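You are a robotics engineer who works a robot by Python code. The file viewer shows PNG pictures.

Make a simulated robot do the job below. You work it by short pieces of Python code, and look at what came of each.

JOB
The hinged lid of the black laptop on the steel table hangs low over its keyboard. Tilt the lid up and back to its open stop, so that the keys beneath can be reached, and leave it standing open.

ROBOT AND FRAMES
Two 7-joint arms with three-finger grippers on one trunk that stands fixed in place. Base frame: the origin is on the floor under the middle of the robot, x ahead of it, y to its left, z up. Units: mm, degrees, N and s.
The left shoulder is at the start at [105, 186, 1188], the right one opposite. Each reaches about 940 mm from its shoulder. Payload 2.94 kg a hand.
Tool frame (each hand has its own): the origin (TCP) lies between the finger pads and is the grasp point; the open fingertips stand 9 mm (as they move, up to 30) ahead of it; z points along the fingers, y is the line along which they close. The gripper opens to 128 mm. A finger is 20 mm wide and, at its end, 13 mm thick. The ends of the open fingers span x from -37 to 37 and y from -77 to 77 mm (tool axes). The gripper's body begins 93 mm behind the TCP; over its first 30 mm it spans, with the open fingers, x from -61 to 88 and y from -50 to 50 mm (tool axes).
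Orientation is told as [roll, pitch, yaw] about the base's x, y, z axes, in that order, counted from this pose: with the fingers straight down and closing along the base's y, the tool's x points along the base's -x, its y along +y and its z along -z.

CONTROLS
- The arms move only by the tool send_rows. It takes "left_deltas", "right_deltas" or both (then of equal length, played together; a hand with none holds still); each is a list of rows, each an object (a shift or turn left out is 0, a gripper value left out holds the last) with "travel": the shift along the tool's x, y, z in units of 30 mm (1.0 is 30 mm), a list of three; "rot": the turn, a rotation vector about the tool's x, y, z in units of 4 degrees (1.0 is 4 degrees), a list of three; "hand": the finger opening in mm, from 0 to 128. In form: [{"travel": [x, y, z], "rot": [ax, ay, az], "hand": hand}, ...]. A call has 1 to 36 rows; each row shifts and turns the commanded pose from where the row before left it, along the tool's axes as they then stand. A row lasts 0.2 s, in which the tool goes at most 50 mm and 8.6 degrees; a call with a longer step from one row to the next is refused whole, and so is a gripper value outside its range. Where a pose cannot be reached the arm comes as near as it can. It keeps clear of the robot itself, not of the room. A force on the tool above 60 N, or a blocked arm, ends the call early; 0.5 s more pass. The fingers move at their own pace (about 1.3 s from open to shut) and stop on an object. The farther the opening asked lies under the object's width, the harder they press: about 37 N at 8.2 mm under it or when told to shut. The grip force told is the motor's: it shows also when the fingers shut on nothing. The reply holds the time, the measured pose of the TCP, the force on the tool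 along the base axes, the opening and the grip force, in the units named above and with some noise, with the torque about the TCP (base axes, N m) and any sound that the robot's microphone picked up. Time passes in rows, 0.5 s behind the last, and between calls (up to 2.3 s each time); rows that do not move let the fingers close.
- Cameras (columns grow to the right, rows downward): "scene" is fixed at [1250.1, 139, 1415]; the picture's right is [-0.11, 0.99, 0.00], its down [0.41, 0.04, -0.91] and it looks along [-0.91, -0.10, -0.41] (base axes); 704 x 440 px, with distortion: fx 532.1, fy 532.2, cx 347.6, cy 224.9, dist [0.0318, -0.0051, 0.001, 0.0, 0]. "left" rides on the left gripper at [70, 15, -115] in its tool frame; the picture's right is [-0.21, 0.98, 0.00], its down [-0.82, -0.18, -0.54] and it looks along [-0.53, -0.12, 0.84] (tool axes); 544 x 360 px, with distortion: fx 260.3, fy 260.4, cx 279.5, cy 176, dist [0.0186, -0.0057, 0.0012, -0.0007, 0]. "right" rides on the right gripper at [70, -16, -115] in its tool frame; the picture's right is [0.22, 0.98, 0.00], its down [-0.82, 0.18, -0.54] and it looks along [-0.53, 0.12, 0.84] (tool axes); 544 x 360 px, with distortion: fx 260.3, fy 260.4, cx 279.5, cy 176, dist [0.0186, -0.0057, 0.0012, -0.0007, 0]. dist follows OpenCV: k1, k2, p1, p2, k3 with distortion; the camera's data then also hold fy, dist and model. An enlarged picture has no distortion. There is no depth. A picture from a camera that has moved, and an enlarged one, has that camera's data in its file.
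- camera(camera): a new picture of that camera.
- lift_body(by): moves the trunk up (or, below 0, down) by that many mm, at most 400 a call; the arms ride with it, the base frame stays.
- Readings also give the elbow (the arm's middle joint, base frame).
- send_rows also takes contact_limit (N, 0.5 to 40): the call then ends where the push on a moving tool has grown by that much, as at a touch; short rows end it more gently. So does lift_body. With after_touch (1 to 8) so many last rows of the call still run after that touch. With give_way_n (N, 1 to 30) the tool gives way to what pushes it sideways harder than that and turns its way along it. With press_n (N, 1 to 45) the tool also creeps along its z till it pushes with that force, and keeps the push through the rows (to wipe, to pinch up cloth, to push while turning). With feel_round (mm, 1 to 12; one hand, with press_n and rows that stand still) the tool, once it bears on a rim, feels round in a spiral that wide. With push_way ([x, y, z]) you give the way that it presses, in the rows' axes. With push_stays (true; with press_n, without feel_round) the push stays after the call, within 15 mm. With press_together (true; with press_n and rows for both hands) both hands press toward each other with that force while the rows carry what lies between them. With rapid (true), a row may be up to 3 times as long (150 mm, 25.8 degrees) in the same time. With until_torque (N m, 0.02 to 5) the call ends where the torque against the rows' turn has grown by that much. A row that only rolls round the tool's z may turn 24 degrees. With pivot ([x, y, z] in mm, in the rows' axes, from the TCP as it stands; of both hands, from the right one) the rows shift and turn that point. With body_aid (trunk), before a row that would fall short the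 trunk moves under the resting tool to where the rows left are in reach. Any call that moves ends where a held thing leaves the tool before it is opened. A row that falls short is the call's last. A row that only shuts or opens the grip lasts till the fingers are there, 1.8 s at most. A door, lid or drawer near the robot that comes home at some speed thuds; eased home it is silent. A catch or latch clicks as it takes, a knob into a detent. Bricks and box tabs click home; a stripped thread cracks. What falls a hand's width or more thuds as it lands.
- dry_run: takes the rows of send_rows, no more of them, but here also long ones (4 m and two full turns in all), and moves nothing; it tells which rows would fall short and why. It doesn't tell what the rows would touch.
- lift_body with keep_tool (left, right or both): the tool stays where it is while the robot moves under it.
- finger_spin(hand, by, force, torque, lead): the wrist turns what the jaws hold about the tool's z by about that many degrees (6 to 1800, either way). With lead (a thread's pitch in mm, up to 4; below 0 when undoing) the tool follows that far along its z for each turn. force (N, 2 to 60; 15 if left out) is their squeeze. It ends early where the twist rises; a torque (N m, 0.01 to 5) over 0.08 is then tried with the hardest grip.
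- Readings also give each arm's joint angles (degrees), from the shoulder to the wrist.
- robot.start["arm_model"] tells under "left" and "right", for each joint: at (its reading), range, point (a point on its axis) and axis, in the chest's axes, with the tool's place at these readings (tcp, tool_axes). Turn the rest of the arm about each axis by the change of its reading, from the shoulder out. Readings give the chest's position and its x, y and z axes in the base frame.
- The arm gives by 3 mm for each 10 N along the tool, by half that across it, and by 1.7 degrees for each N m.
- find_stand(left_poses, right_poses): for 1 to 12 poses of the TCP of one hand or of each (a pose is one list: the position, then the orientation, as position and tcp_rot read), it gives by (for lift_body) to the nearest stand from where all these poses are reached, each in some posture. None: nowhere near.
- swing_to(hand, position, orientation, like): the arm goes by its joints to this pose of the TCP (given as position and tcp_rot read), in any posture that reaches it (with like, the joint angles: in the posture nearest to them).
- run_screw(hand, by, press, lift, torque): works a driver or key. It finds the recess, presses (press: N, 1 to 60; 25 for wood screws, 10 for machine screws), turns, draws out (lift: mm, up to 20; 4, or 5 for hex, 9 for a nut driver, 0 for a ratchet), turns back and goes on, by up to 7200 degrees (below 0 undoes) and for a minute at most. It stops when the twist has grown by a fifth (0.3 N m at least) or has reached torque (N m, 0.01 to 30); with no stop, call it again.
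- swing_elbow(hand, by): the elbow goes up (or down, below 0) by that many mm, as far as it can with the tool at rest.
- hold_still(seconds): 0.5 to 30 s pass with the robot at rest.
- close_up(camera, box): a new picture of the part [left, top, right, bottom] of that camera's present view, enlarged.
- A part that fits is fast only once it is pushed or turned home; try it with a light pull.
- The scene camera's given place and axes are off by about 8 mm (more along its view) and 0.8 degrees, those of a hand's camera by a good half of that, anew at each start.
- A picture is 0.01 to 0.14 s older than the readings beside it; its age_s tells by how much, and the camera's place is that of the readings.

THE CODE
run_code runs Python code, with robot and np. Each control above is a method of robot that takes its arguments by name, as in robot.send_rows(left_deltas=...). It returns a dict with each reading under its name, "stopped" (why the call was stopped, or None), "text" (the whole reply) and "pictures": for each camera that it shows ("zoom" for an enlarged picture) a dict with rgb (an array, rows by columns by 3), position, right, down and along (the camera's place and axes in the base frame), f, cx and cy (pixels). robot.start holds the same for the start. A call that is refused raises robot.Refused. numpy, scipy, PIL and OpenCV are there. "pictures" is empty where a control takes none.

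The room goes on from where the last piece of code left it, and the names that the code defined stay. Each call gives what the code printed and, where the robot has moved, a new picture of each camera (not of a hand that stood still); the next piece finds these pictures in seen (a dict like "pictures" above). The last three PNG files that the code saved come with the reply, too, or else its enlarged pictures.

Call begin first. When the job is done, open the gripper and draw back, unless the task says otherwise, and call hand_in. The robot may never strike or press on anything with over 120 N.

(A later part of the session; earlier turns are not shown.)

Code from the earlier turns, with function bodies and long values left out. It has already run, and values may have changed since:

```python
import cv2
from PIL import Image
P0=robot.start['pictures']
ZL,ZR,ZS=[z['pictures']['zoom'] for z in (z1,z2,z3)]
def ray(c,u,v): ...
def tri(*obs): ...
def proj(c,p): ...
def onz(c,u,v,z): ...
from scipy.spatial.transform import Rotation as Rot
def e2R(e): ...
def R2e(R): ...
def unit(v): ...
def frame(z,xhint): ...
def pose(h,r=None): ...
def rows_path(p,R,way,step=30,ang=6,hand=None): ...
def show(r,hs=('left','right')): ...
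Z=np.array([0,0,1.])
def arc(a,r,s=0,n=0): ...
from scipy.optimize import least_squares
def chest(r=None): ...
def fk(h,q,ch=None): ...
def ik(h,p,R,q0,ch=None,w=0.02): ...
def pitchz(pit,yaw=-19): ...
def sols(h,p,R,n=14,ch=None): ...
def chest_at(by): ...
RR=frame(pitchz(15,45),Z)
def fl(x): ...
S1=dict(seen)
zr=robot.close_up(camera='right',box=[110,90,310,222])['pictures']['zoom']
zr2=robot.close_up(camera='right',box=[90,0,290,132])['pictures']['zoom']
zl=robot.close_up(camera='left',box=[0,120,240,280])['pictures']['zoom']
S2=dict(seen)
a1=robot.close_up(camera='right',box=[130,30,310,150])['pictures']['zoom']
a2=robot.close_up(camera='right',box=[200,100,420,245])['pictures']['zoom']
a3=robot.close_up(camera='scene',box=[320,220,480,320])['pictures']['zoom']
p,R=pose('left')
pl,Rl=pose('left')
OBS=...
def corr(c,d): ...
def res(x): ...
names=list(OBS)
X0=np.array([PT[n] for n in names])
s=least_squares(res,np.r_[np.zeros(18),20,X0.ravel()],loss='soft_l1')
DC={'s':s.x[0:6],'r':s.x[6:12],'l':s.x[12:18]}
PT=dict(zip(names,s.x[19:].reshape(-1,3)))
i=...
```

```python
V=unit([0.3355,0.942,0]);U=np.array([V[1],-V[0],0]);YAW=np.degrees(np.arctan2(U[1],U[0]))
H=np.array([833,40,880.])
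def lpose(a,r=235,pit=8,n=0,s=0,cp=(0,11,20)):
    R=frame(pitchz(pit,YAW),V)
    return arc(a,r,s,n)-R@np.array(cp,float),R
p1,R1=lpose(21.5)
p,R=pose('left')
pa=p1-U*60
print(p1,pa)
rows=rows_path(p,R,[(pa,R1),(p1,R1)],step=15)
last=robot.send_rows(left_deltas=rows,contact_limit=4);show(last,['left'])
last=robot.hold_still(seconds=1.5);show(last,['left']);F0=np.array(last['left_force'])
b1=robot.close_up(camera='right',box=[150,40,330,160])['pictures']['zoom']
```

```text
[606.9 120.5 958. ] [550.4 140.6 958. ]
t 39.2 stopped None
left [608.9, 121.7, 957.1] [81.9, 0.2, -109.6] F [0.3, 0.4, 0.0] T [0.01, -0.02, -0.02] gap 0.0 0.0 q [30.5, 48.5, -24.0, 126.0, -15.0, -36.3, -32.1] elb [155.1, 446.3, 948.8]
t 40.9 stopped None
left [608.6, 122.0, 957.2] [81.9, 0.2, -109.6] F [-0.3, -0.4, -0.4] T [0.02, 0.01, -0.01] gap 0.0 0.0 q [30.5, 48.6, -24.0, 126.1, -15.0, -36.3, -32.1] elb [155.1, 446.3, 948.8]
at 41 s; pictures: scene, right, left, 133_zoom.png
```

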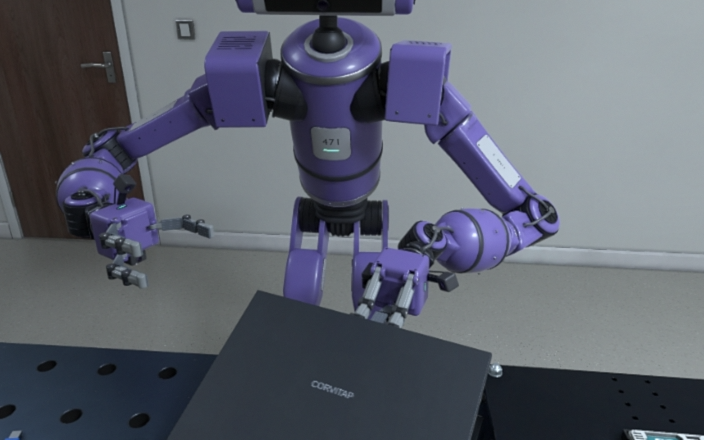

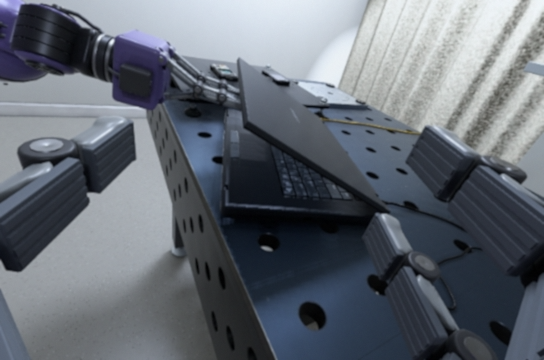

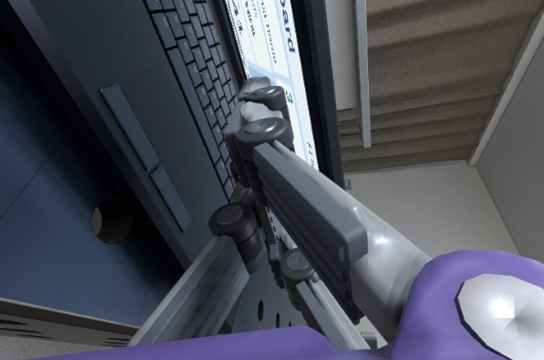

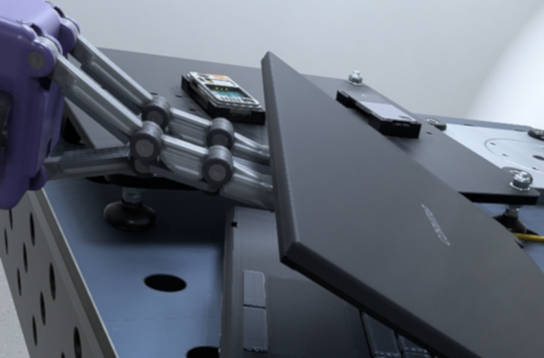

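```python
def go_arc(angs,r=237,pit=8,limit=10,**kw):
    global last
    p,R=pose('left')
    rows=rows_path(p,R,[lpose(a,r,pit(a) if callable(pit) else pit) for a in angs],step=12)
    last=robot.send_rows(left_deltas=rows,contact_limit=limit,**kw);show(last,['left'])
def meas(t=1.0,cp=(0,11,20)):
    global last
    last=robot.hold_still(seconds=t);p,R=pose('left');c=p+R@np.array(cp,float)-H
    a=np.degrees(np.arctan2(c[2],-c@U));F=np.array(last['left_force']);ar=np.radians(a)
    print('a %.1f r %.1f'%(a,np.hypot(c[2],c@U)),'F',F,'Fn %.1f Fr %.1f'%(F@(U*np.sin(ar)+Z*np.cos(ar)),F@(-U*np.cos(ar)+Z*np.sin(ar))),'T',last['left_torque'],'| right F',last['right_force'])
    return a
go_arc([23,25,27]);meas()
go_arc([28.5,30,32]);meas()
b2=robot.close_up(camera='right',box=[200,100,420,245])['pictures']['zoom']
```

```text
t 44.6 stopped None
left [614.0, 117.5, 977.6] [81.8, -0.2, -109.6] F [-0.2, -1.8, 0.0] T [0.12, 0.14, -0.07] gap 0.0 2.0 q [33.3, 49.9, -24.2, 127.6, -11.7, -39.4, -32.6] elb [175.2, 447.6, 954.3]
a 26.9 r 236.3 F [-1.   0.1 -5.3] Fn -5.2 Fr -1.5 T [0.11, 0.13, -0.01] | right F [0.2, 0.1, 0.1]
t 47.1 stopped None
left [624.0, 115.9, 999.8] [82.0, 0.1, -109.6] F [-3.5, 0.2, -7.1] T [0.01, 0.12, 0.03] gap 0.0 0.0 q [36.5, 51.3, -24.3, 128.2, -8.7, -41.9, -33.1] elb [191.3, 446.3, 966.6]
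a 32.5 r 237.9 F [-4.9  0.8 -3.2] Fn -5.3 Fr 2.4 T [0.03, 0.03, -0.02] | right F [0.5, 0.0, -0.4]
at 48 s; pictures: scene, left, 139_zoom.png
```

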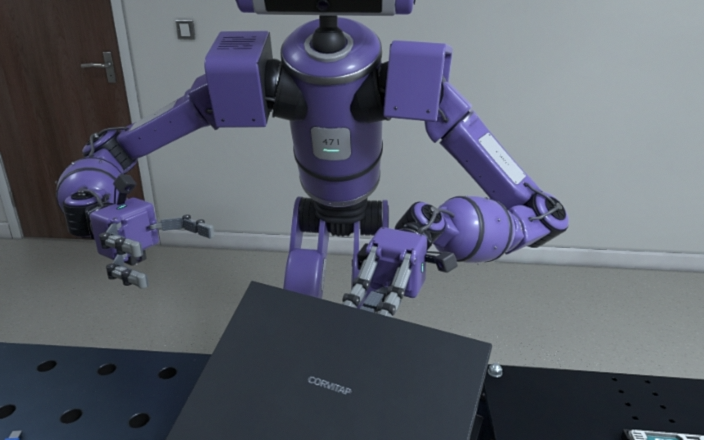

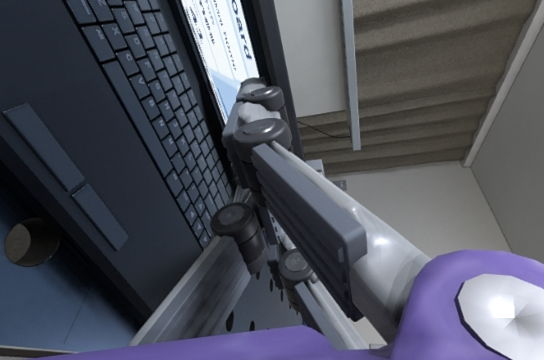

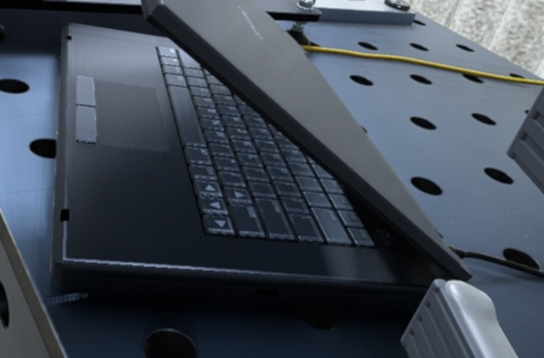

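```python
go_arc(np.arange(35,46,2.5),limit=8);meas()
go_arc(np.arange(47.5,61,2.5),limit=8);meas()
b2=robot.close_up(camera='right',box=[200,100,420,245])['pictures']['zoom']
b3=robot.close_up(camera='right',box=[170,0,410,160])['pictures']['zoom']
```

```text
t 50.6 stopped None
left [653.4, 103.5, 1038.7] [82.2, 0.1, -109.6] F [-5.3, -0.3, -4.2] T [0.0, 0.13, -0.03] gap 0.0 0.1 q [44.9, 52.5, -25.2, 126.4, -2.3, -45.6, -34.5] elb [234.8, 445.6, 985.4]
a 45.0 r 237.4 F [-2.2 -0.5 -1.4] Fn -2.3 Fr 0.4 T [0.01, 0.07, -0.02] | right F [-0.4, -0.1, 0.4]
t 54.7 stopped None
left [697.1, 85.2, 1076.7] [81.6, -0.1, -109.6] F [-4.7, 1.9, -3.2] T [0.08, 0.06, -0.05] gap 0.0 0.0 q [55.6, 51.8, -27.4, 120.9, 4.6, -48.7, -36.7] elb [290.4, 426.8, 1009.6]
a 59.4 r 238.4 F [-2.4  1.3 -1.8] Fn -3.2 Fr -0.2 T [0.04, 0.04, -0.05] | right F [0.9, 0.2, 0.4]
at 56 s; pictures: scene, left, 145_zoom.png, 146_zoom.png
```

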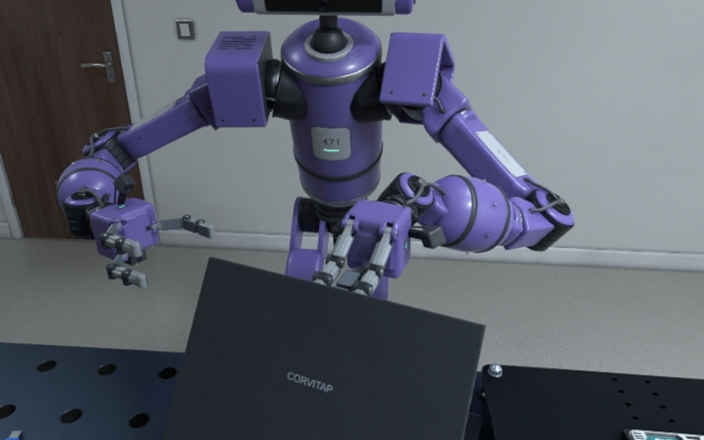

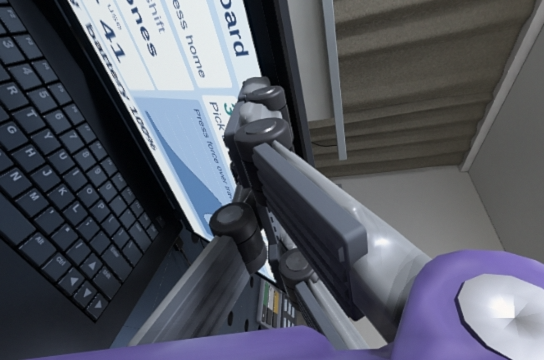

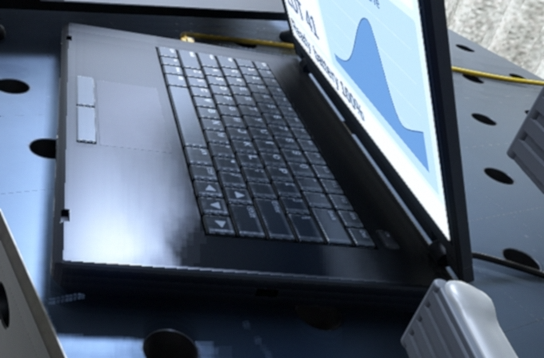

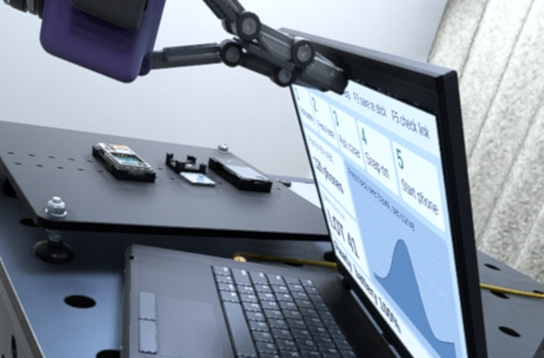

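```python
p,R=pose('left')
pf=lambda a: 8+max(0,a-60)*0.25
rows=rows_path(p,R,[lpose(a,240,pf(a)) for a in np.arange(62,83,2.5)],step=14)
d=robot.dry_run(left_deltas=rows);print(d['text'])
if 'every row' in d['text']:
    go_arc(np.arange(62,83,2.5),r=240,pit=pf,limit=7);meas()
b2=robot.close_up(camera='right',box=[200,100,420,245])['pictures']['zoom']
b3=robot.close_up(camera='right',box=[200,0,440,160])['pictures']['zoom']
```

```text
every row is in reach
t 62.6 stopped None
left [780.8, 59.8, 1111.3] [76.9, -0.3, -109.7] F [-2.2, 0.2, -0.9] T [0.0, 0.01, -0.03] gap 0.0 0.0 q [72.3, 49.4, -32.6, 105.1, 17.5, -49.5, -42.7] elb [361.8, 386.4, 1058.2]
a 82.0 r 239.7 F [-1.9  0.3 -0.5] Fn -1.9 Fr -0.2 T [0.03, 0.04, 0.0] | right F [-0.3, 0.5, 0.4]
at 64 s; pictures: scene, left, 151_zoom.png, 152_zoom.png
```

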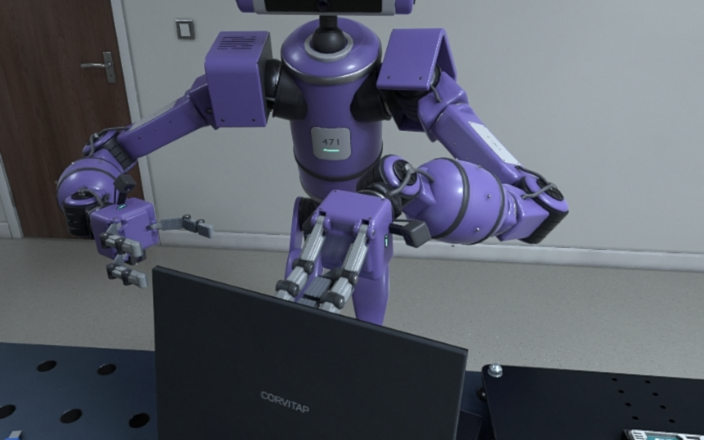

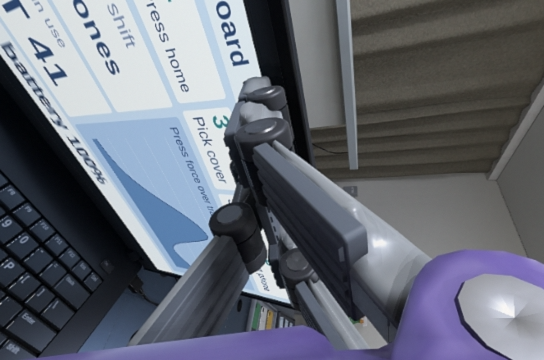

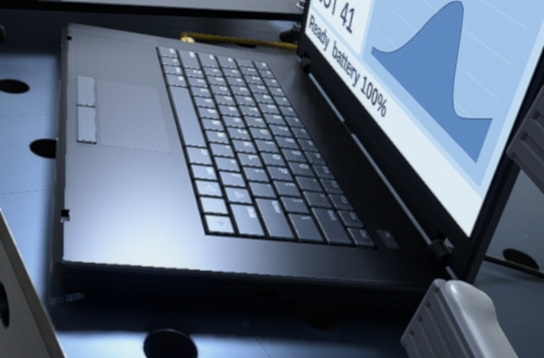

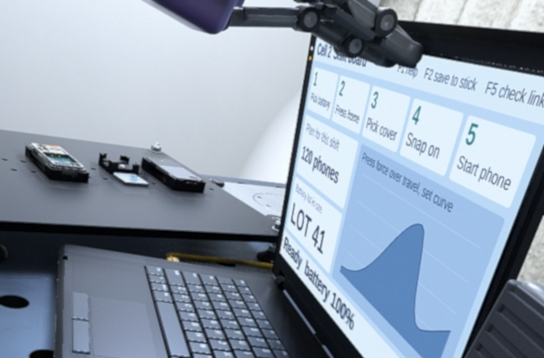

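```python
last=robot.send_rows(left_deltas=[{'travel':[0,0,-0.4]}]*2);show(last,['left'])
last=robot.lift_body(by=-170,keep_tool='both');show(last);print(last['chest position'],last['trunk travel left (down, up)'])
p,R=pose('left')
pf=lambda a: 13+max(0,a-82)*0.1
rows=rows_path(p,R,[lpose(a,240,pf(a)) for a in np.arange(82,146,4)],step=40)
print(len(rows),robot.dry_run(left_deltas=rows)['text'])
b3=robot.close_up(camera='right',box=[200,0,440,160])['pictures']['zoom']
```

```text
t 67.0 stopped None
left [760.1, 67.5, 1116.5] [76.6, -0.2, -109.7] F [0.3, 0.8, -0.1] T [0.02, 0.03, -0.05] gap 0.0 0.0 q [70.5, 51.6, -31.5, 109.8, 18.0, -51.7, -41.7] elb [357.4, 400.4, 1058.9]
t 70.2 stopped None
left [760.8, 67.1, 1117.4] [76.6, -0.2, -109.7] F [0.2, -0.5, 0.1] T [-0.02, 0.0, 0.02] gap 0.0 0.1 q [95.3, 58.4, -24.5, 114.1, 35.2, -68.8, -46.7] elb [426.2, 395.3, 976.4]
right [510.0, -199.9, 1030.3] [-123.3, 89.7, 118.8] F [0.1, -0.3, 0.3] T [0.0, -0.01, -0.02] gap 128.0 0.0 q [4.5, 78.8, 36.7, 127.7, -20.8, 31.2, -72.3] elb [100.0, -558.6, 983.9]
[82.4, 0.1, 1055.6] [-255.0, 292.0]
16 every row is in reach
at 71 s; pictures: scene, left, 157_zoom.png
```

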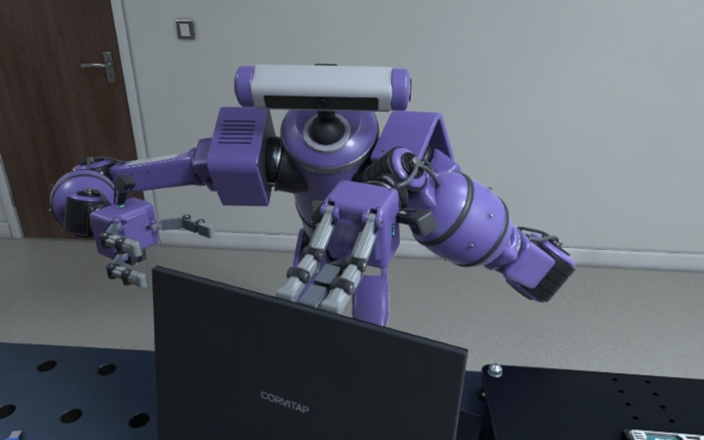

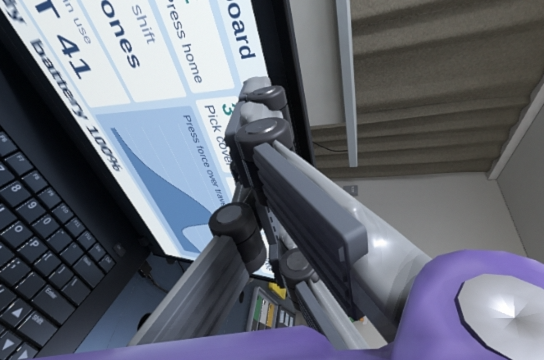

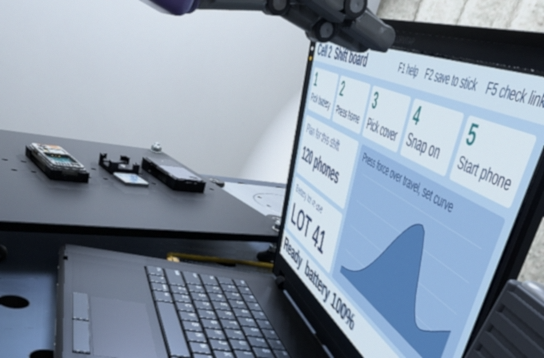

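```python
last=robot.swing_elbow(hand='left',by=80);show(last,['left'])
def cpf(a): 
    return (0,float(np.interp(a,[82,100,120],[9,0,-10])),21.5)
def go2(angs,r=238,limit=4,step=8,**kw):
    global last
    p,R=pose('left')
    rows=rows_path(p,R,[lpose(a,r,pf(a),cp=cpf(a)) for a in angs],step=step)
    last=robot.send_rows(left_deltas=rows,contact_limit=limit,**kw);show(last,['left'])
go2([78,80,82,84,86],r=239,limit=6);a=meas(cp=cpf(86))
go2(np.arange(88,101,2),limit=4);a=meas(cp=cpf(100))
b2=robot.close_up(camera='right',box=[200,100,420,245])['pictures']['zoom']
b3=robot.close_up(camera='right',box=[260,0,500,160])['pictures']['zoom']
```

```text
t 73.9 stopped None
left [761.2, 67.8, 1115.3] [76.6, -0.3, -109.6] F [0.2, -0.6, 0.7] T [0.0, 0.0, -0.03] gap 0.0 0.1 q [106.6, 70.7, -43.7, 114.7, 37.6, -59.4, -32.4] elb [408.1, 429.6, 1056.2]
t 76.4 stopped None
left [793.8, 53.7, 1116.8] [76.8, 0.3, -109.6] F [-2.3, 1.7, 0.7] T [-0.01, -0.1, 0.01] gap 0.0 1.5 q [108.6, 66.0, -45.4, 107.7, 36.6, -57.8, -35.6] elb [425.4, 407.5, 1051.0]
a 85.5 r 239.4 F [-1.2  2.1 -0.5] Fn -1.9 Fr -0.4 T [0.0, 0.04, 0.0] | right F [-0.2, -0.3, -0.4]
t 79.5 stopped stopped in row 7 (left hand): the force on the tool changed by as much as was asked; the commanded pose now lies on the row's line, as far along as the tool got
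left [815.4, 47.2, 1119.3] [76.0, 0.1, -109.7] F [0.0, -0.3, 0.1] T [-0.03, -0.01, 0.01] gap 0.0 0.1 q [110.5, 63.4, -46.2, 102.4, 38.0, -56.5, -38.4] elb [437.5, 389.9, 1053.2]
a 90.6 r 233.5 F [-0.3  0.3 -0.3] Fn -0.4 Fr -0.3 T [-0.01, 0.0, -0.01] | right F [-0.5, -1.4, 0.4]
at 81 s; pictures: scene, left, 164_zoom.png, 165_zoom.png
```

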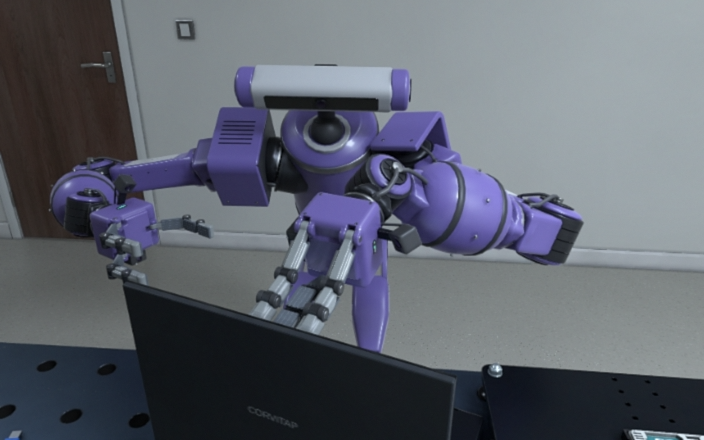

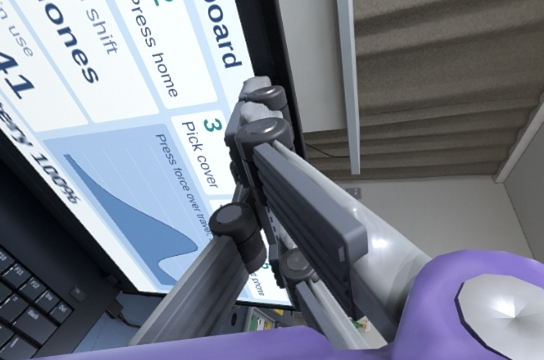

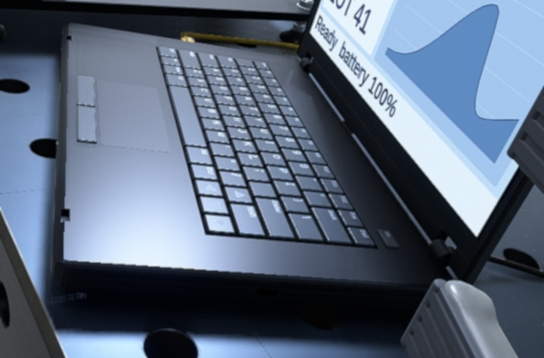

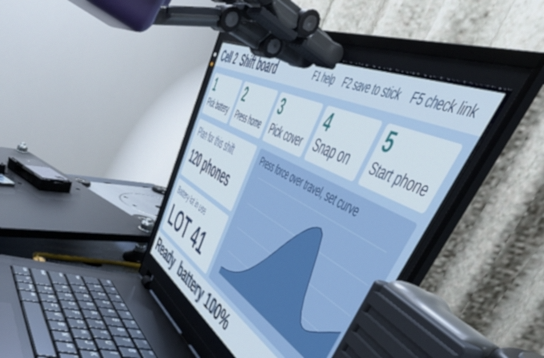

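```python
def lid_from_scene(um,vm,up=None,vp=None):
    c=corr(seen['scene'],DC['s']);out=[]
    for P,uv in ((PT['f-'],(um,vm)),(PT['f+'],(up,vp))):
        if uv[0] is None: continue
        best=min((np.linalg.norm(proj(c,H+Rot.from_rotvec(V*np.radians(a-25.2)).apply(P-H))-uv),a) for a in np.arange(20,170,.25))
        out.append((best[1],round(best[0],1)))
    return out
print(lid_from_scene(123,283,452,381))
B=PT['b-']+U*40+V*55;B[2]=875.5
RH=frame(pitchz(45,45),Z);cpR=np.array([-36,6,21.])
pH=B-RH@cpR;print(B,pH)
last=robot.send_rows(right_deltas=[{'hand':0}])
p,R=pose('right')
rows=rows_path(p,R,[(pH+Z*90-V*40,RH),(pH+Z*25,RH)],step=20,ang=5)
d=robot.dry_run(right_deltas=rows);print(d['text'])
if 'every row' in d['text']:
    last=robot.send_rows(right_deltas=rows);show(last)
```

```text
[(np.float64(92.0), np.float64(4.7)), (np.float64(91.25), np.float64(3.5))]
[610.8  -9.2 875.5] [614.    2.6 915.8]
every row is in reach
t 91.6 stopped None
left [816.0, 47.5, 1118.6] [75.9, 0.1, -109.7] F [0.6, -0.4, 0.5] T [-0.03, 0.01, -0.02] gap 0.0 0.0 q [110.1, 63.4, -46.2, 102.4, 37.9, -56.3, -38.3] elb [435.4, 391.9, 1054.0]
right [612.7, 2.3, 941.3] [-0.3, 45.0, -135.1] F [-0.7, 0.0, -0.2] T [0.04, 0.01, 0.0] gap 0.1 0.1 q [-29.2, 141.9, 71.6, 118.0, -101.9, 34.2, 43.7] elb [351.0, -407.7, 1198.7]
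at 92 s; pictures: scene, right
```

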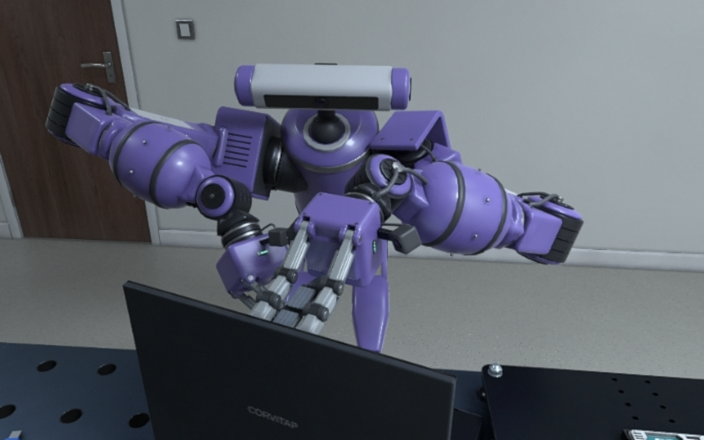

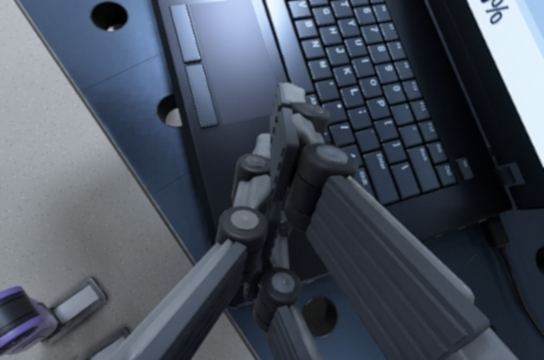

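```python
c=corr(seen['right'],DC['r']);print(proj(c,B),proj(c,PT['btn']),proj(c,PT['b-']))
p,R=pose('right');dn=R.T@np.array([0,0,-1.])
last=robot.send_rows(right_deltas=[{'travel':fl(dn*5/30)}]*3+[{'travel':fl(dn*2/30)}]*9,contact_limit=4);show(last,['right'])
p,R=pose('right');print('contact',p+R@cpR)
if last['stopped']:
    last=robot.send_rows(right_deltas=[{}]*8,press_n=12,push_way=fl(dn),push_stays=True);show(last,['right']);print(last['text'])
```

```text
[268.7 205.5] [194.2  63.7] [234.5 300.3]
t 96.0 stopped stopped in row 9 (right hand): the force on the tool changed by as much as was asked; the commanded pose now lies on the row's line, as far along as the tool got
right [612.3, 3.1, 918.7] [-0.3, 45.1, -135.1] F [-0.1, -1.0, 0.0] T [0.0, 0.04, 0.03] gap 0.1 0.0 q [-31.0, 142.7, 70.2, 118.5, -107.0, 32.5, 47.5] elb [357.6, -404.5, 1191.9]
contact [609.   -8.5 878.4]
t 98.1 stopped None
right [612.3, 3.0, 918.4] [-0.1, 45.3, -134.8] F [0.5, -0.5, 11.6] T [-0.08, 0.07, -0.06] gap 0.1 0.1 q [-31.0, 142.7, 70.1, 118.5, -107.6, 32.3, 47.7] elb [357.6, -404.5, 1191.9]
time_s: 98.1
left_position: [815.3, 48.6, 1119.8]
left_tcp_rot: [76.0, 0.1, -109.7]
left_force: [-0.1, 0.7, 0.0]
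left_mean force: [-0.2, -0.43, -0.06]
left_torque: [0.0, -0.01, -0.02]
left_finger_gap: 0.0
left_grip_force: 0.1
left_joint angles: [110.1, 63.5, -46.2, 102.4, 37.9, -56.2, -38.3]
left_elbow: [435.4, 391.9, 1054.0]
right_position: [612.3, 3.0, 918.4]
right_tcp_rot: [-0.1, 45.3, -134.8]
right_force: [0.5, -0.5, 11.6]
right_mean force: [-0.09, -1.49, 10.98]
right_still pressing with: 12
right_torque: [-0.08, 0.07, -0.06]
right_finger_gap: 0.1
right_grip_force: 0.1
right_joint angles: [-31.0, 142.7, 70.1, 118.5, -107.6, 32.3, 47.7]
right_elbow: [357.6, -404.5, 1191.9]
right joints allow a turn about the tool's z of: [130.0, -220.0]
trunk travel left (down, up): [-256.0, 291.0]
chest position: [80.9, -0.5, 1056.6]
chest axes: [[0.802, 0.0001, -0.5973], [0.0, 1.0, 0.0001], [0.5973, 0.0, 0.802]]
at 98 s; pictures: scene, right
```

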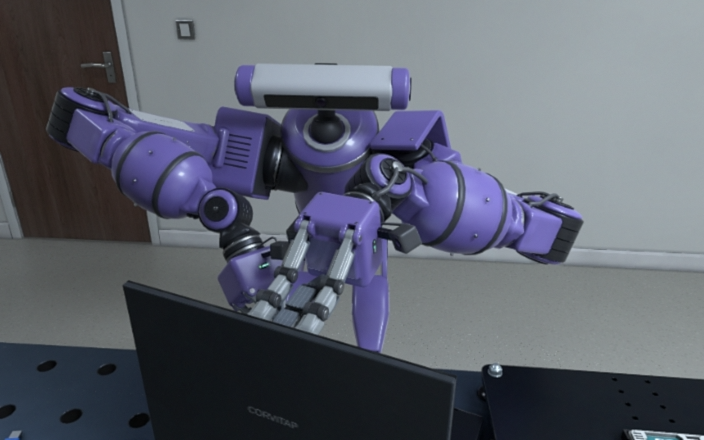

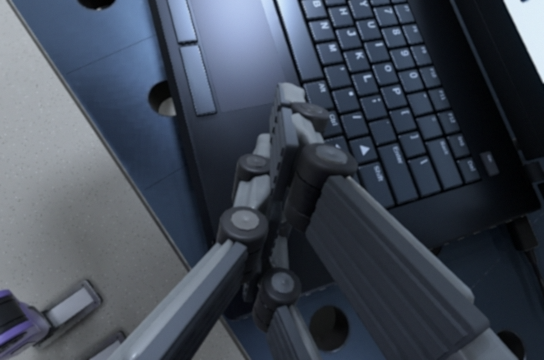

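```python
Rref=seen['right']
go2(np.arange(92,103,2),limit=7,step=10);a=meas(cp=cpf(102))
if a>100:
    go2(np.arange(104,113,2),limit=7,step=10);a=meas(cp=cpf(112))
print(last['text'])
r=robot.camera(camera='right')
```

```text
t 102.7 stopped None
left [859.3, 27.7, 1120.9] [75.1, 0.0, -109.6] F [-2.7, 0.8, -1.1] T [-0.04, 0.03, 0.08] gap 0.0 0.1 q [113.4, 57.5, -48.2, 91.5, 39.0, -53.5, -43.0] elb [454.7, 359.0, 1052.6]
a 102.0 r 239.7 F [-3.5  0.  -0.9] Fn -3.0 Fr -1.6 T [0.01, 0.05, -0.01] | right F [0.1, -2.0, 12.4]
t 106.0 stopped None
left [899.2, 19.6, 1111.8] [73.7, 0.0, -109.6] F [-2.0, 0.9, 1.1] T [0.0, 0.0, 0.07] gap 0.0 0.0 q [115.8, 52.7, -49.7, 80.8, 41.3, -49.8, -48.2] elb [469.7, 327.1, 1058.0]
a 111.9 r 236.9 F [-1.2  1.1  0.8] Fn -1.7 Fr 0.2 T [-0.01, 0.02, 0.03] | right F [-0.7, -1.5, 13.3]
time_s: 107.1
left_position: [899.5, 19.3, 1111.5]
left_tcp_rot: [73.7, 0.0, -109.6]
left_force: [-1.2, 1.1, 0.8]
left_mean force: [-1.52, 0.85, 1.02]
left_torque: [-0.01, 0.02, 0.03]
left_finger_gap: 0.0
left_grip_force: 0.0
left_joint angles: [115.8, 52.6, -49.7, 80.8, 41.2, -49.8, -48.2]
left_elbow: [470.4, 327.4, 1059.0]
right_position: [612.3, 3.0, 918.4]
right_tcp_rot: [0.0, 45.3, -134.8]
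right_force: [-0.7, -1.5, 13.3]
right_mean force: [-0.61, -2.12, 12.81]
right_still pressing with: 12
right_torque: [-0.14, 0.13, 0.0]
right_finger_gap: 0.1
right_grip_force: 0.0
right_joint angles: [-31.0, 142.8, 70.0, 118.4, -107.5, 32.2, 47.7]
right_elbow: [357.6, -404.5, 1191.9]
trunk travel left (down, up): [-256.0, 291.0]
chest position: [81.2, -0.4, 1057.0]
chest axes: [[0.8024, 0.0001, -0.5968], [0.0, 1.0, 0.0001], [0.5968, -0.0001, 0.8024]]
at 107 s; pictures: scene, left
```

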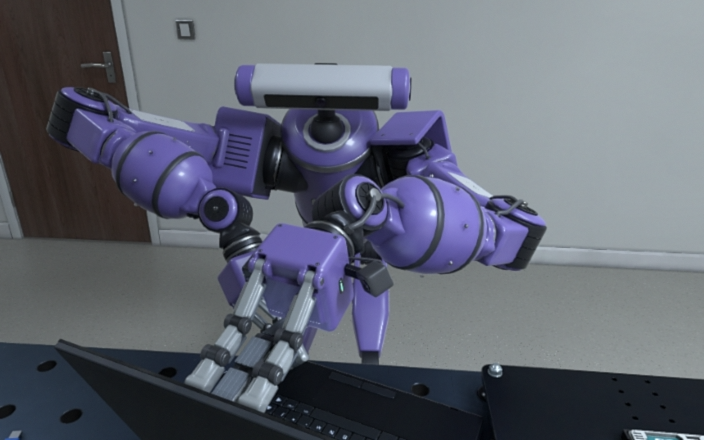

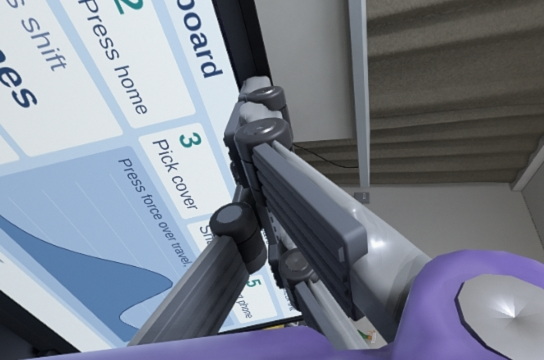

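```python
print(lid_from_scene(55,346))
go2(np.arange(113.5,124,1.5),r=236,limit=7,step=10);st=last['stopped'];a=meas(cp=cpf(122));print(last.get('left_mean force'))
```

```text
[(np.float64(112.5), np.float64(5.1))]
t 112.3 stopped None
left [937.2, 2.2, 1093.5] [73.4, -0.1, -109.6] F [0.1, 0.8, 1.2] T [-0.01, -0.01, 0.02] gap 0.0 0.1 q [117.4, 46.6, -51.2, 69.5, 41.6, -45.0, -52.2] elb [482.9, 288.3, 1053.7]
a 123.1 r 235.9 F [-0.4  0.   0. ] Fn -0.3 Fr -0.2 T [0.01, -0.01, 0.02] | right F [0.2, -1.9, 12.0]
[-0.44, 0.25, 0.72]
at 114 s; pictures: scene, left
```

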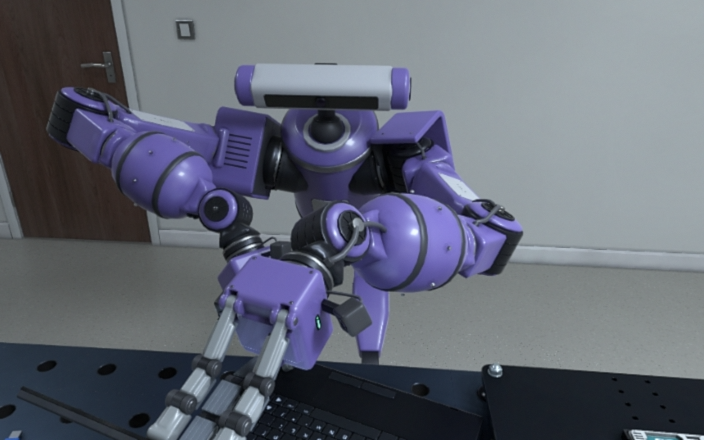

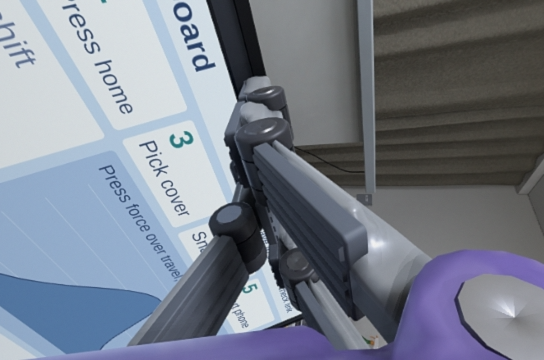

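```python
print(lid_from_scene(17,396))
go2(np.arange(124,135.1,1.0),r=236,limit=7,step=10);st=last['stopped'];a=meas(cp=cpf(130));print(last.get('left_mean force'))
```

```text
[(np.float64(124.0), np.float64(6.2))]
t 118.5 stopped None
left [973.0, -9.3, 1064.5] [71.5, -0.1, -109.7] F [0.1, 0.1, 0.2] T [0.0, -0.04, 0.02] gap 0.0 0.1 q [119.2, 40.4, -52.7, 56.0, 45.7, -39.7, -59.5] elb [488.0, 251.0, 1053.3]
a 134.6 r 235.8 F [-0.4  1.7  0.7] Fn -1.2 Fr -0.2 T [-0.04, -0.01, 0.01] | right F [-1.1, -2.8, 13.3]
[-0.26, 0.46, 1.31]
at 120 s; pictures: scene, left
```

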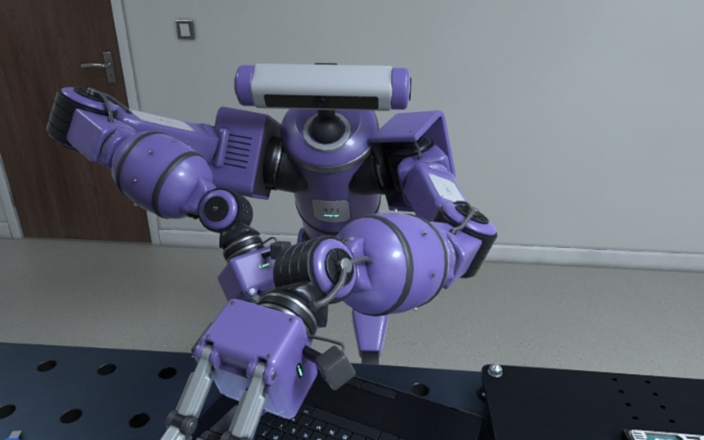

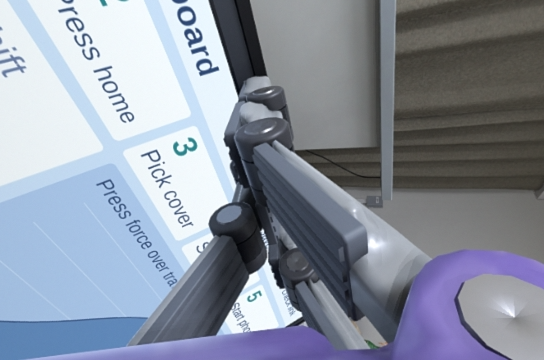

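```python
p,R=pose('left')
rows=rows_path(p,R,[lpose(a,236,pf(a),cp=cpf(a)) for a in np.arange(137,181,3)],step=40)
print(len(rows),robot.dry_run(left_deltas=rows)['text'])
go2(np.arange(135.5,146.1,1.0),r=236,limit=7,step=10);st=last['stopped'];a=meas(cp=cpf(130));print(last.get('left_mean force'))
```

```text
15 left hand would fall short: row 10, 11, 12, 13, 14, 15 (row 10: the arm is stretched; short by 10.0 mm and 0.0 degrees; the last pose is in reach with the trunk moved by -100.0 mm; with body_aid the robot looks for a place from which the rows are in reach)
t 124.1 stopped stopped in row 9 (left hand): the force on the tool changed by as much as was asked; the commanded pose now lies on the row's line, as far along as the tool got
left [989.5, -15.9, 1046.6] [71.4, 0.2, -109.7] F [-1.5, 0.3, 2.4] T [0.01, -0.02, 0.01] gap 0.0 0.1 q [119.5, 36.9, -53.0, 49.0, 47.0, -36.0, -63.0] elb [493.2, 228.7, 1047.3]
a 140.7 r 237.3 F [-1.3  0.   3.6] Fn -3.6 Fr 1.3 T [-0.02, 0.03, -0.03] | right F [-0.3, -2.1, 12.3]
[-1.85, 0.91, 2.66]
at 125 s; pictures: scene, left
```

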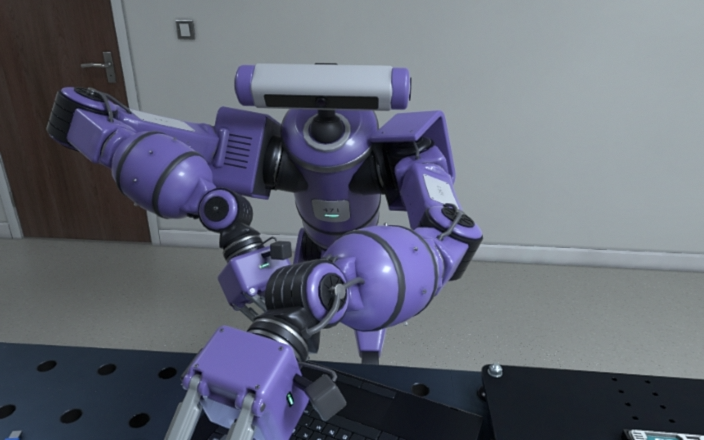

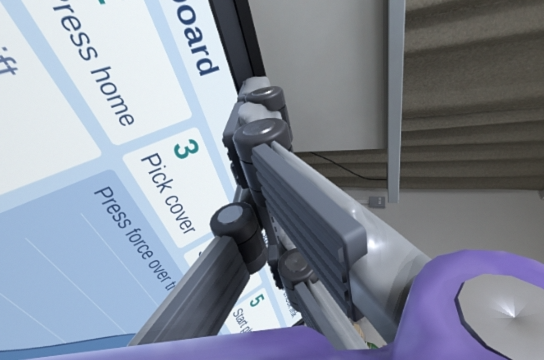

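```python
ar=np.radians(141);nn=U*np.sin(ar)+Z*np.cos(ar)
for i in range(6):
    p,R=pose('left')
    last=robot.send_rows(left_deltas=[{'travel':fl(R.T@nn*1.0/30)},{},{},{},{}])
    F=np.array(last['left_mean force']);p,R=pose('left');c=p+R@np.array(cpf(130))-H
    print(i,p,'a %.2f'%np.degrees(np.arctan2(c[2],-c@U)),F,'Fn %.1f'%(F@nn),'right',last['right_position'],last['right_mean force'],last['stopped'])
    if -F@nn>8.5: break
r=robot.camera(camera='right')['pictures']['right']
Image.fromarray(np.hstack([Rref['rgb'],r['rgb']])).save('cmp.png')
```

```text
0 [ 989.   -16.1 1046.2] a 140.68 [-2.8  1.8  3.6] Fn -4.8 right [612.3, 3.1, 918.4] [-0.01, -2.17, 11.86] None
1 [ 989.6  -16.  1043.8] a 141.22 [-4.8  1.9  4.7] Fn -6.9 right [612.1, 3.2, 918.4] [0.53, -1.95, 11.57] None
2 [ 989.6  -16.  1043.8] a 141.22 [-6.7  2.1  4.2] Fn -7.7 right [612.0, 3.2, 918.5] [0.83, -2.14, 11.69] None
3 [ 989.8  -16.  1043.8] a 141.24 [-7.2  2.7  5.4] Fn -9.0 right [612.0, 3.2, 918.5] [0.95, -1.63, 11.59] None
at 133 s; pictures: scene, cmp.png
```

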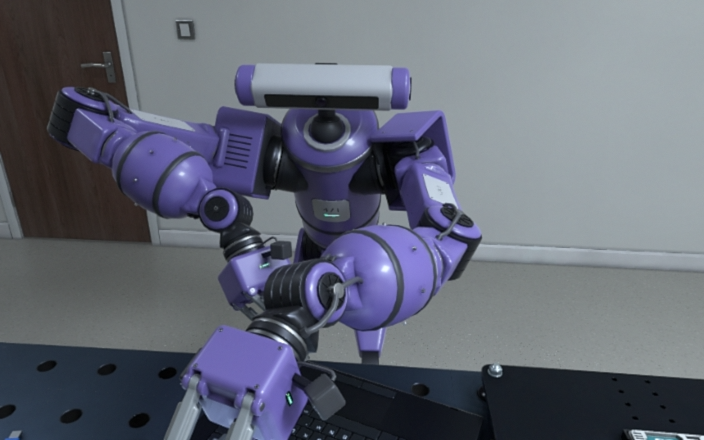

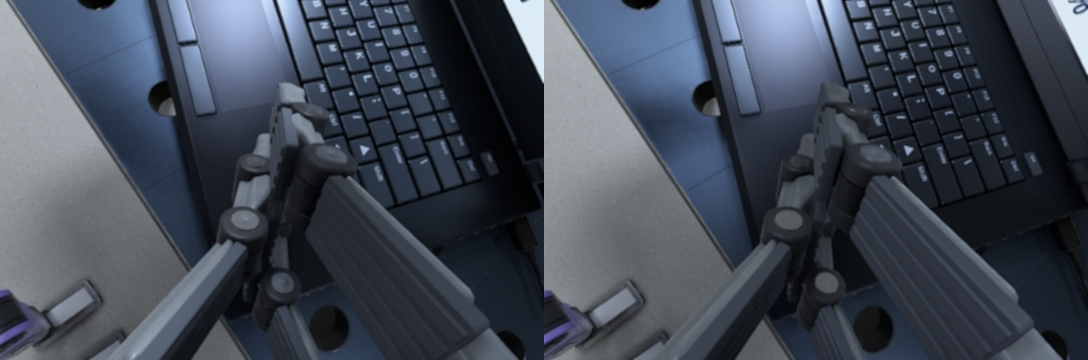

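```python
p,R=pose('left')
rows=rows_path(p,R,[(p-nn*9,R)],step=3)+rows_path(p-nn*9,R,[(p-nn*50,R),(p-nn*110-U*60,R)],step=15)
last=robot.send_rows(left_deltas=rows);show(last,['left'])
p,R=pose('right')
rows=rows_path(p,R,[(p+Z*9,R)],step=3)+rows_path(p+Z*9,R,[(p+Z*50,R)],step=12)
last=robot.send_rows(right_deltas=rows);show(last)
```

```text
t 138.7 stopped None
left [871.1, 25.3, 1124.9] [71.1, -0.2, -109.4] F [1.0, -0.4, -0.6] T [0.03, 0.01, 0.02] gap 0.0 0.1 q [116.1, 54.8, -47.4, 86.1, 43.9, -56.6, -48.4] elb [463.5, 341.0, 1065.0]
t 140.6 stopped None
left [871.9, 25.3, 1124.9] [71.0, -0.2, -109.4] F [-0.3, -0.7, 0.4] T [0.01, 0.0, -0.01] gap 0.0 0.1 q [116.2, 54.7, -47.5, 85.9, 44.0, -56.6, -48.6] elb [467.2, 338.9, 1065.6]
right [613.3, 3.7, 962.2] [0.0, 45.3, -134.7] F [0.3, -1.2, 0.0] T [-0.02, 0.01, 0.0] gap 0.1 0.0 q [-25.8, 141.5, 71.0, 117.4, -97.2, 35.0, 40.8] elb [345.3, -406.0, 1208.8]
at 141 s; pictures: scene, right, left
```

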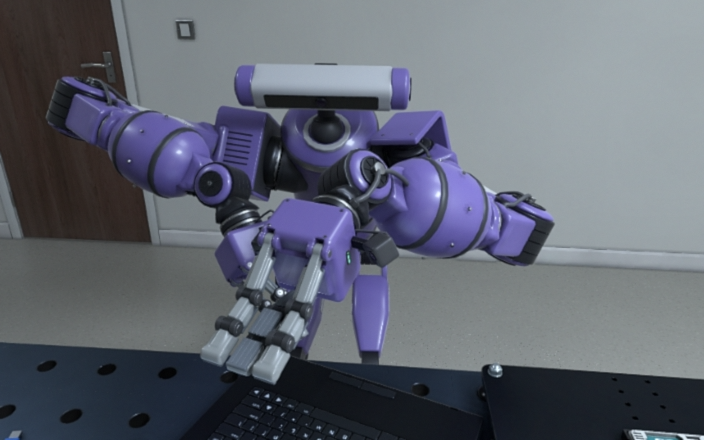

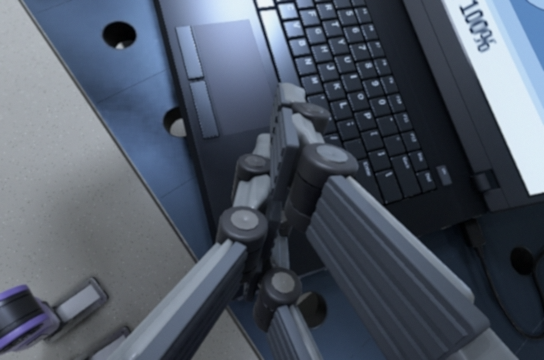

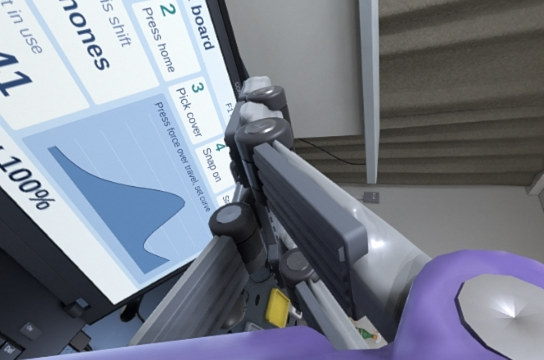

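```python
last=robot.lift_body(by=120);show(last)
p,R=pose('right')
rr=rows_path(p,R,[(np.array([540,-270,1150.]),RR)],step=25,ang=5)
d=robot.dry_run(right_deltas=rr);print(d['text'])
if 'every row' in d['text']: last=robot.send_rows(right_deltas=rr)
p,R=pose('left')
rl=rows_path(p,R,[(np.array([640,220,1230.]),frame(pitchz(30,-35),V))],step=25,ang=5)
d=robot.dry_run(left_deltas=rl);print(d['text'])
if 'every row' in d['text']: last=robot.send_rows(left_deltas=rl)
last=robot.send_rows(left_deltas=[{'hand':128}],right_deltas=[{'hand':128}])
last=robot.hold_still(seconds=4);show(last)
zf=robot.close_up(camera='right',box=[110,0,440,218])['pictures']['zoom']
c=corr(zf,DC['r'])
im=zf['rgb'].copy()
for P in (PT['f-'],PT['f+']):
    for a,col in ((141,(0,255,0)),):
        uv=proj(c,H+Rot.from_rotvec(V*np.radians(a-25.2)).apply(P-H));cv2.circle(im,tuple(int(round(x)) for x in uv),3,col,1);print(uv)
for n in ('b-','slot-','slot+','btn','key'):
    uv=proj(c,PT[n]);cv2.circle(im,tuple(int(round(x)) for x in uv),3,(255,0,0),1)
Image.fromarray(im).resize((1088,im.shape[0]*2)).save('fin.png')
```

```text
t 144.8 stopped None
left [871.6, 26.3, 1242.5] [70.8, -0.1, -109.3] F [-0.8, 0.0, 0.2] T [-0.01, 0.02, 0.01] gap 0.0 0.1 q [107.2, 46.7, -37.9, 79.6, 41.9, -58.5, -57.3] elb [453.4, 310.6, 1158.3]
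right [614.2, 3.6, 1083.0] [-0.1, 45.2, -134.7] F [0.4, 1.2, -0.2] T [-0.02, 0.04, 0.01] gap 0.1 0.1 q [-23.7, 146.7, 60.3, 113.0, -88.2, 26.9, 35.5] elb [316.2, -384.3, 1359.6]
every row is in reach
every row is in reach
t 157.5 stopped None
left [638.2, 219.8, 1233.0] [60.0, -6.7, -121.1] F [0.5, 0.4, -0.1] T [0.01, -0.04, 0.01] gap 128.1 0.0 q [68.6, 88.1, -2.6, 113.3, 91.7, -61.3, -70.3] elb [252.7, 529.0, 1174.6]
right [538.9, -271.1, 1149.0] [0.0, 74.7, -135.4] F [-0.9, -0.8, -0.7] T [-0.03, 0.01, 0.02] gap 128.1 0.1 q [-12.5, 86.0, 51.1, 123.9, -50.8, 28.1, -35.9] elb [68.4, -565.4, 1164.7]
[476.3 163.8]
[334.8  33.5]
at 158 s; pictures: scene, right, left, fin.png
```

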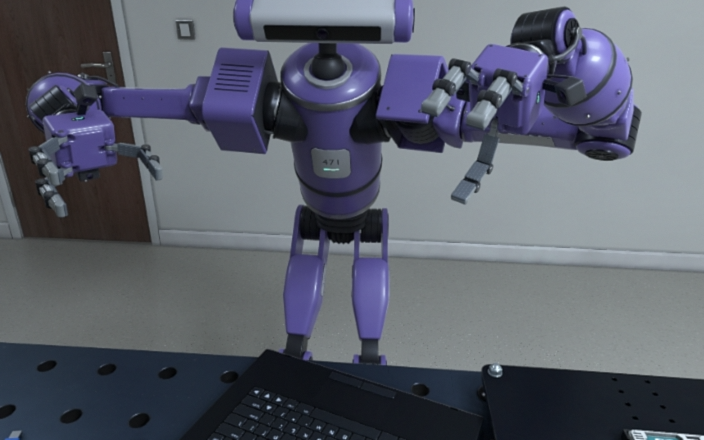

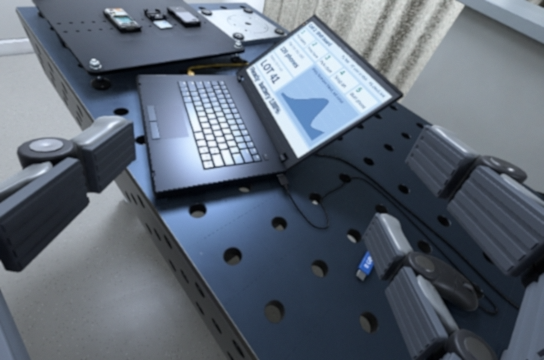

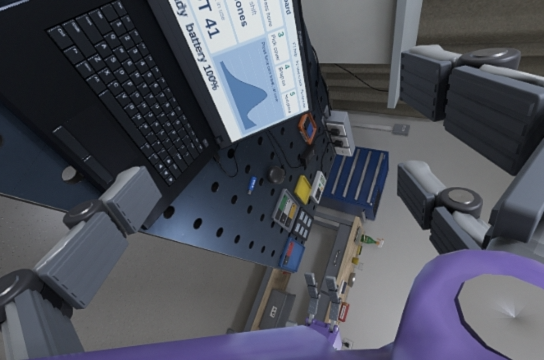

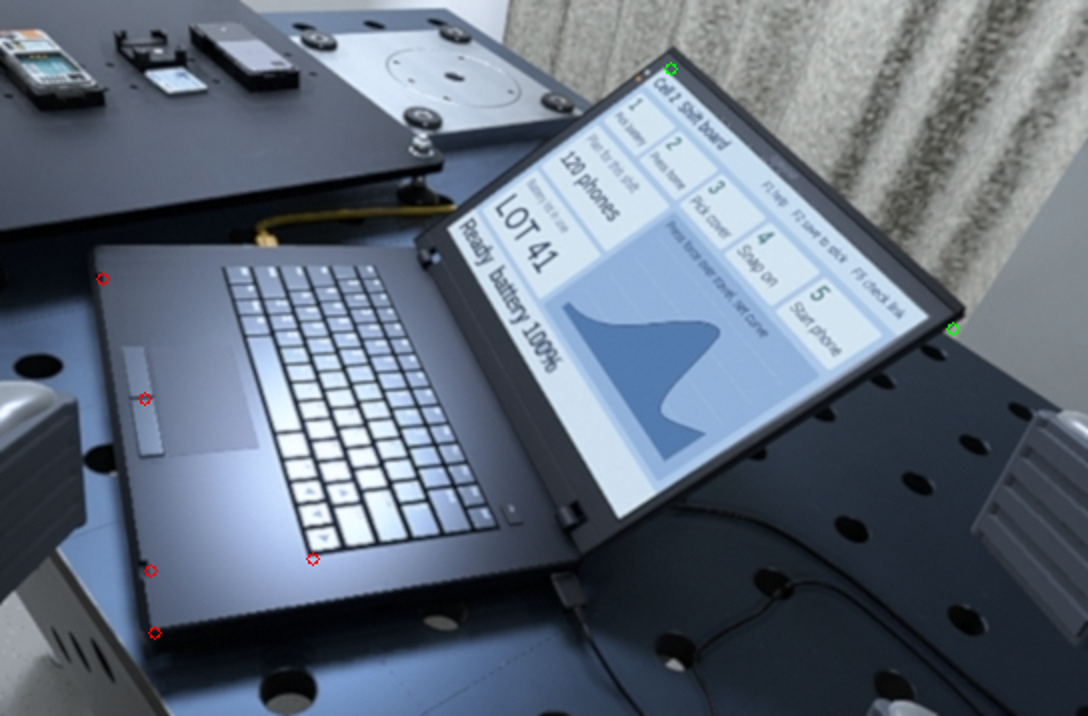

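```python
zg=robot.close_up(camera='left',box=[190,60,340,160])['pictures']['zoom']
zh=robot.close_up(camera='right',box=[265,70,415,170])['pictures']['zoom']
def corners(z):
    g=cv2.GaussianBlur(z['rgb'],(3,3),0).astype(int)
    return g
Rc=e2R([71.4,0.2,-109.7]);cpt=np.array([989.8,-16,1043.8])+Rc@np.array([0,-10,21.5])
cl,cr=corr(seen['left'],DC['l']),corr(zf,DC['r'])
t,e1=tri((cl,303,112),(cr,464.5,161.5));b,e2=tri((cl,232,141),(cr,309,259.5))
d=t-b;print(t,e1,b,e2,'angle',np.degrees(np.arctan2(d[2],-d@U)))
n=unit(np.cross(V,d));print('stop contact to screen plane, mm',(cpt-b)@n, n)
```

```text
[ 942.1 -184.  1026.3] [5.0, 5.0] [ 801.8 -127.9  899.7] [2.4, 2.4] angle 140.01953263972683
stop contact to screen plane, mm 2.82114202156743 [ 0.6 -0.2 -0.8]
at 158 s; pictures: 208_zoom.png, 209_zoom.png
```

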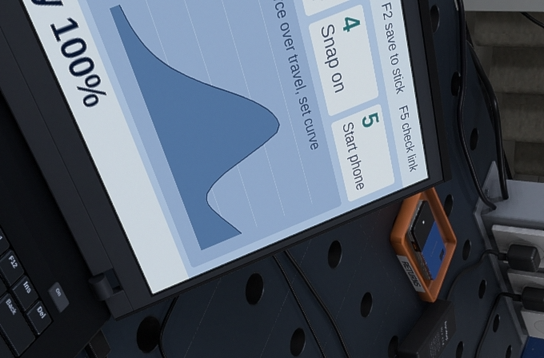

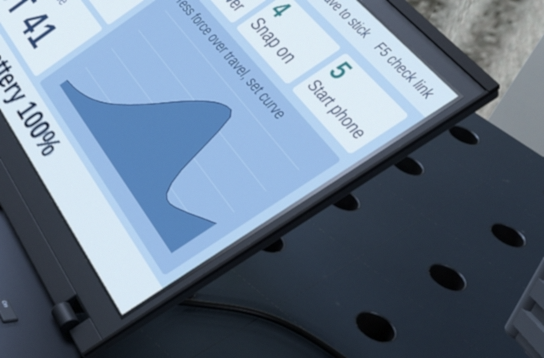

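Request:
hand_in()

```text
Handed in.
```

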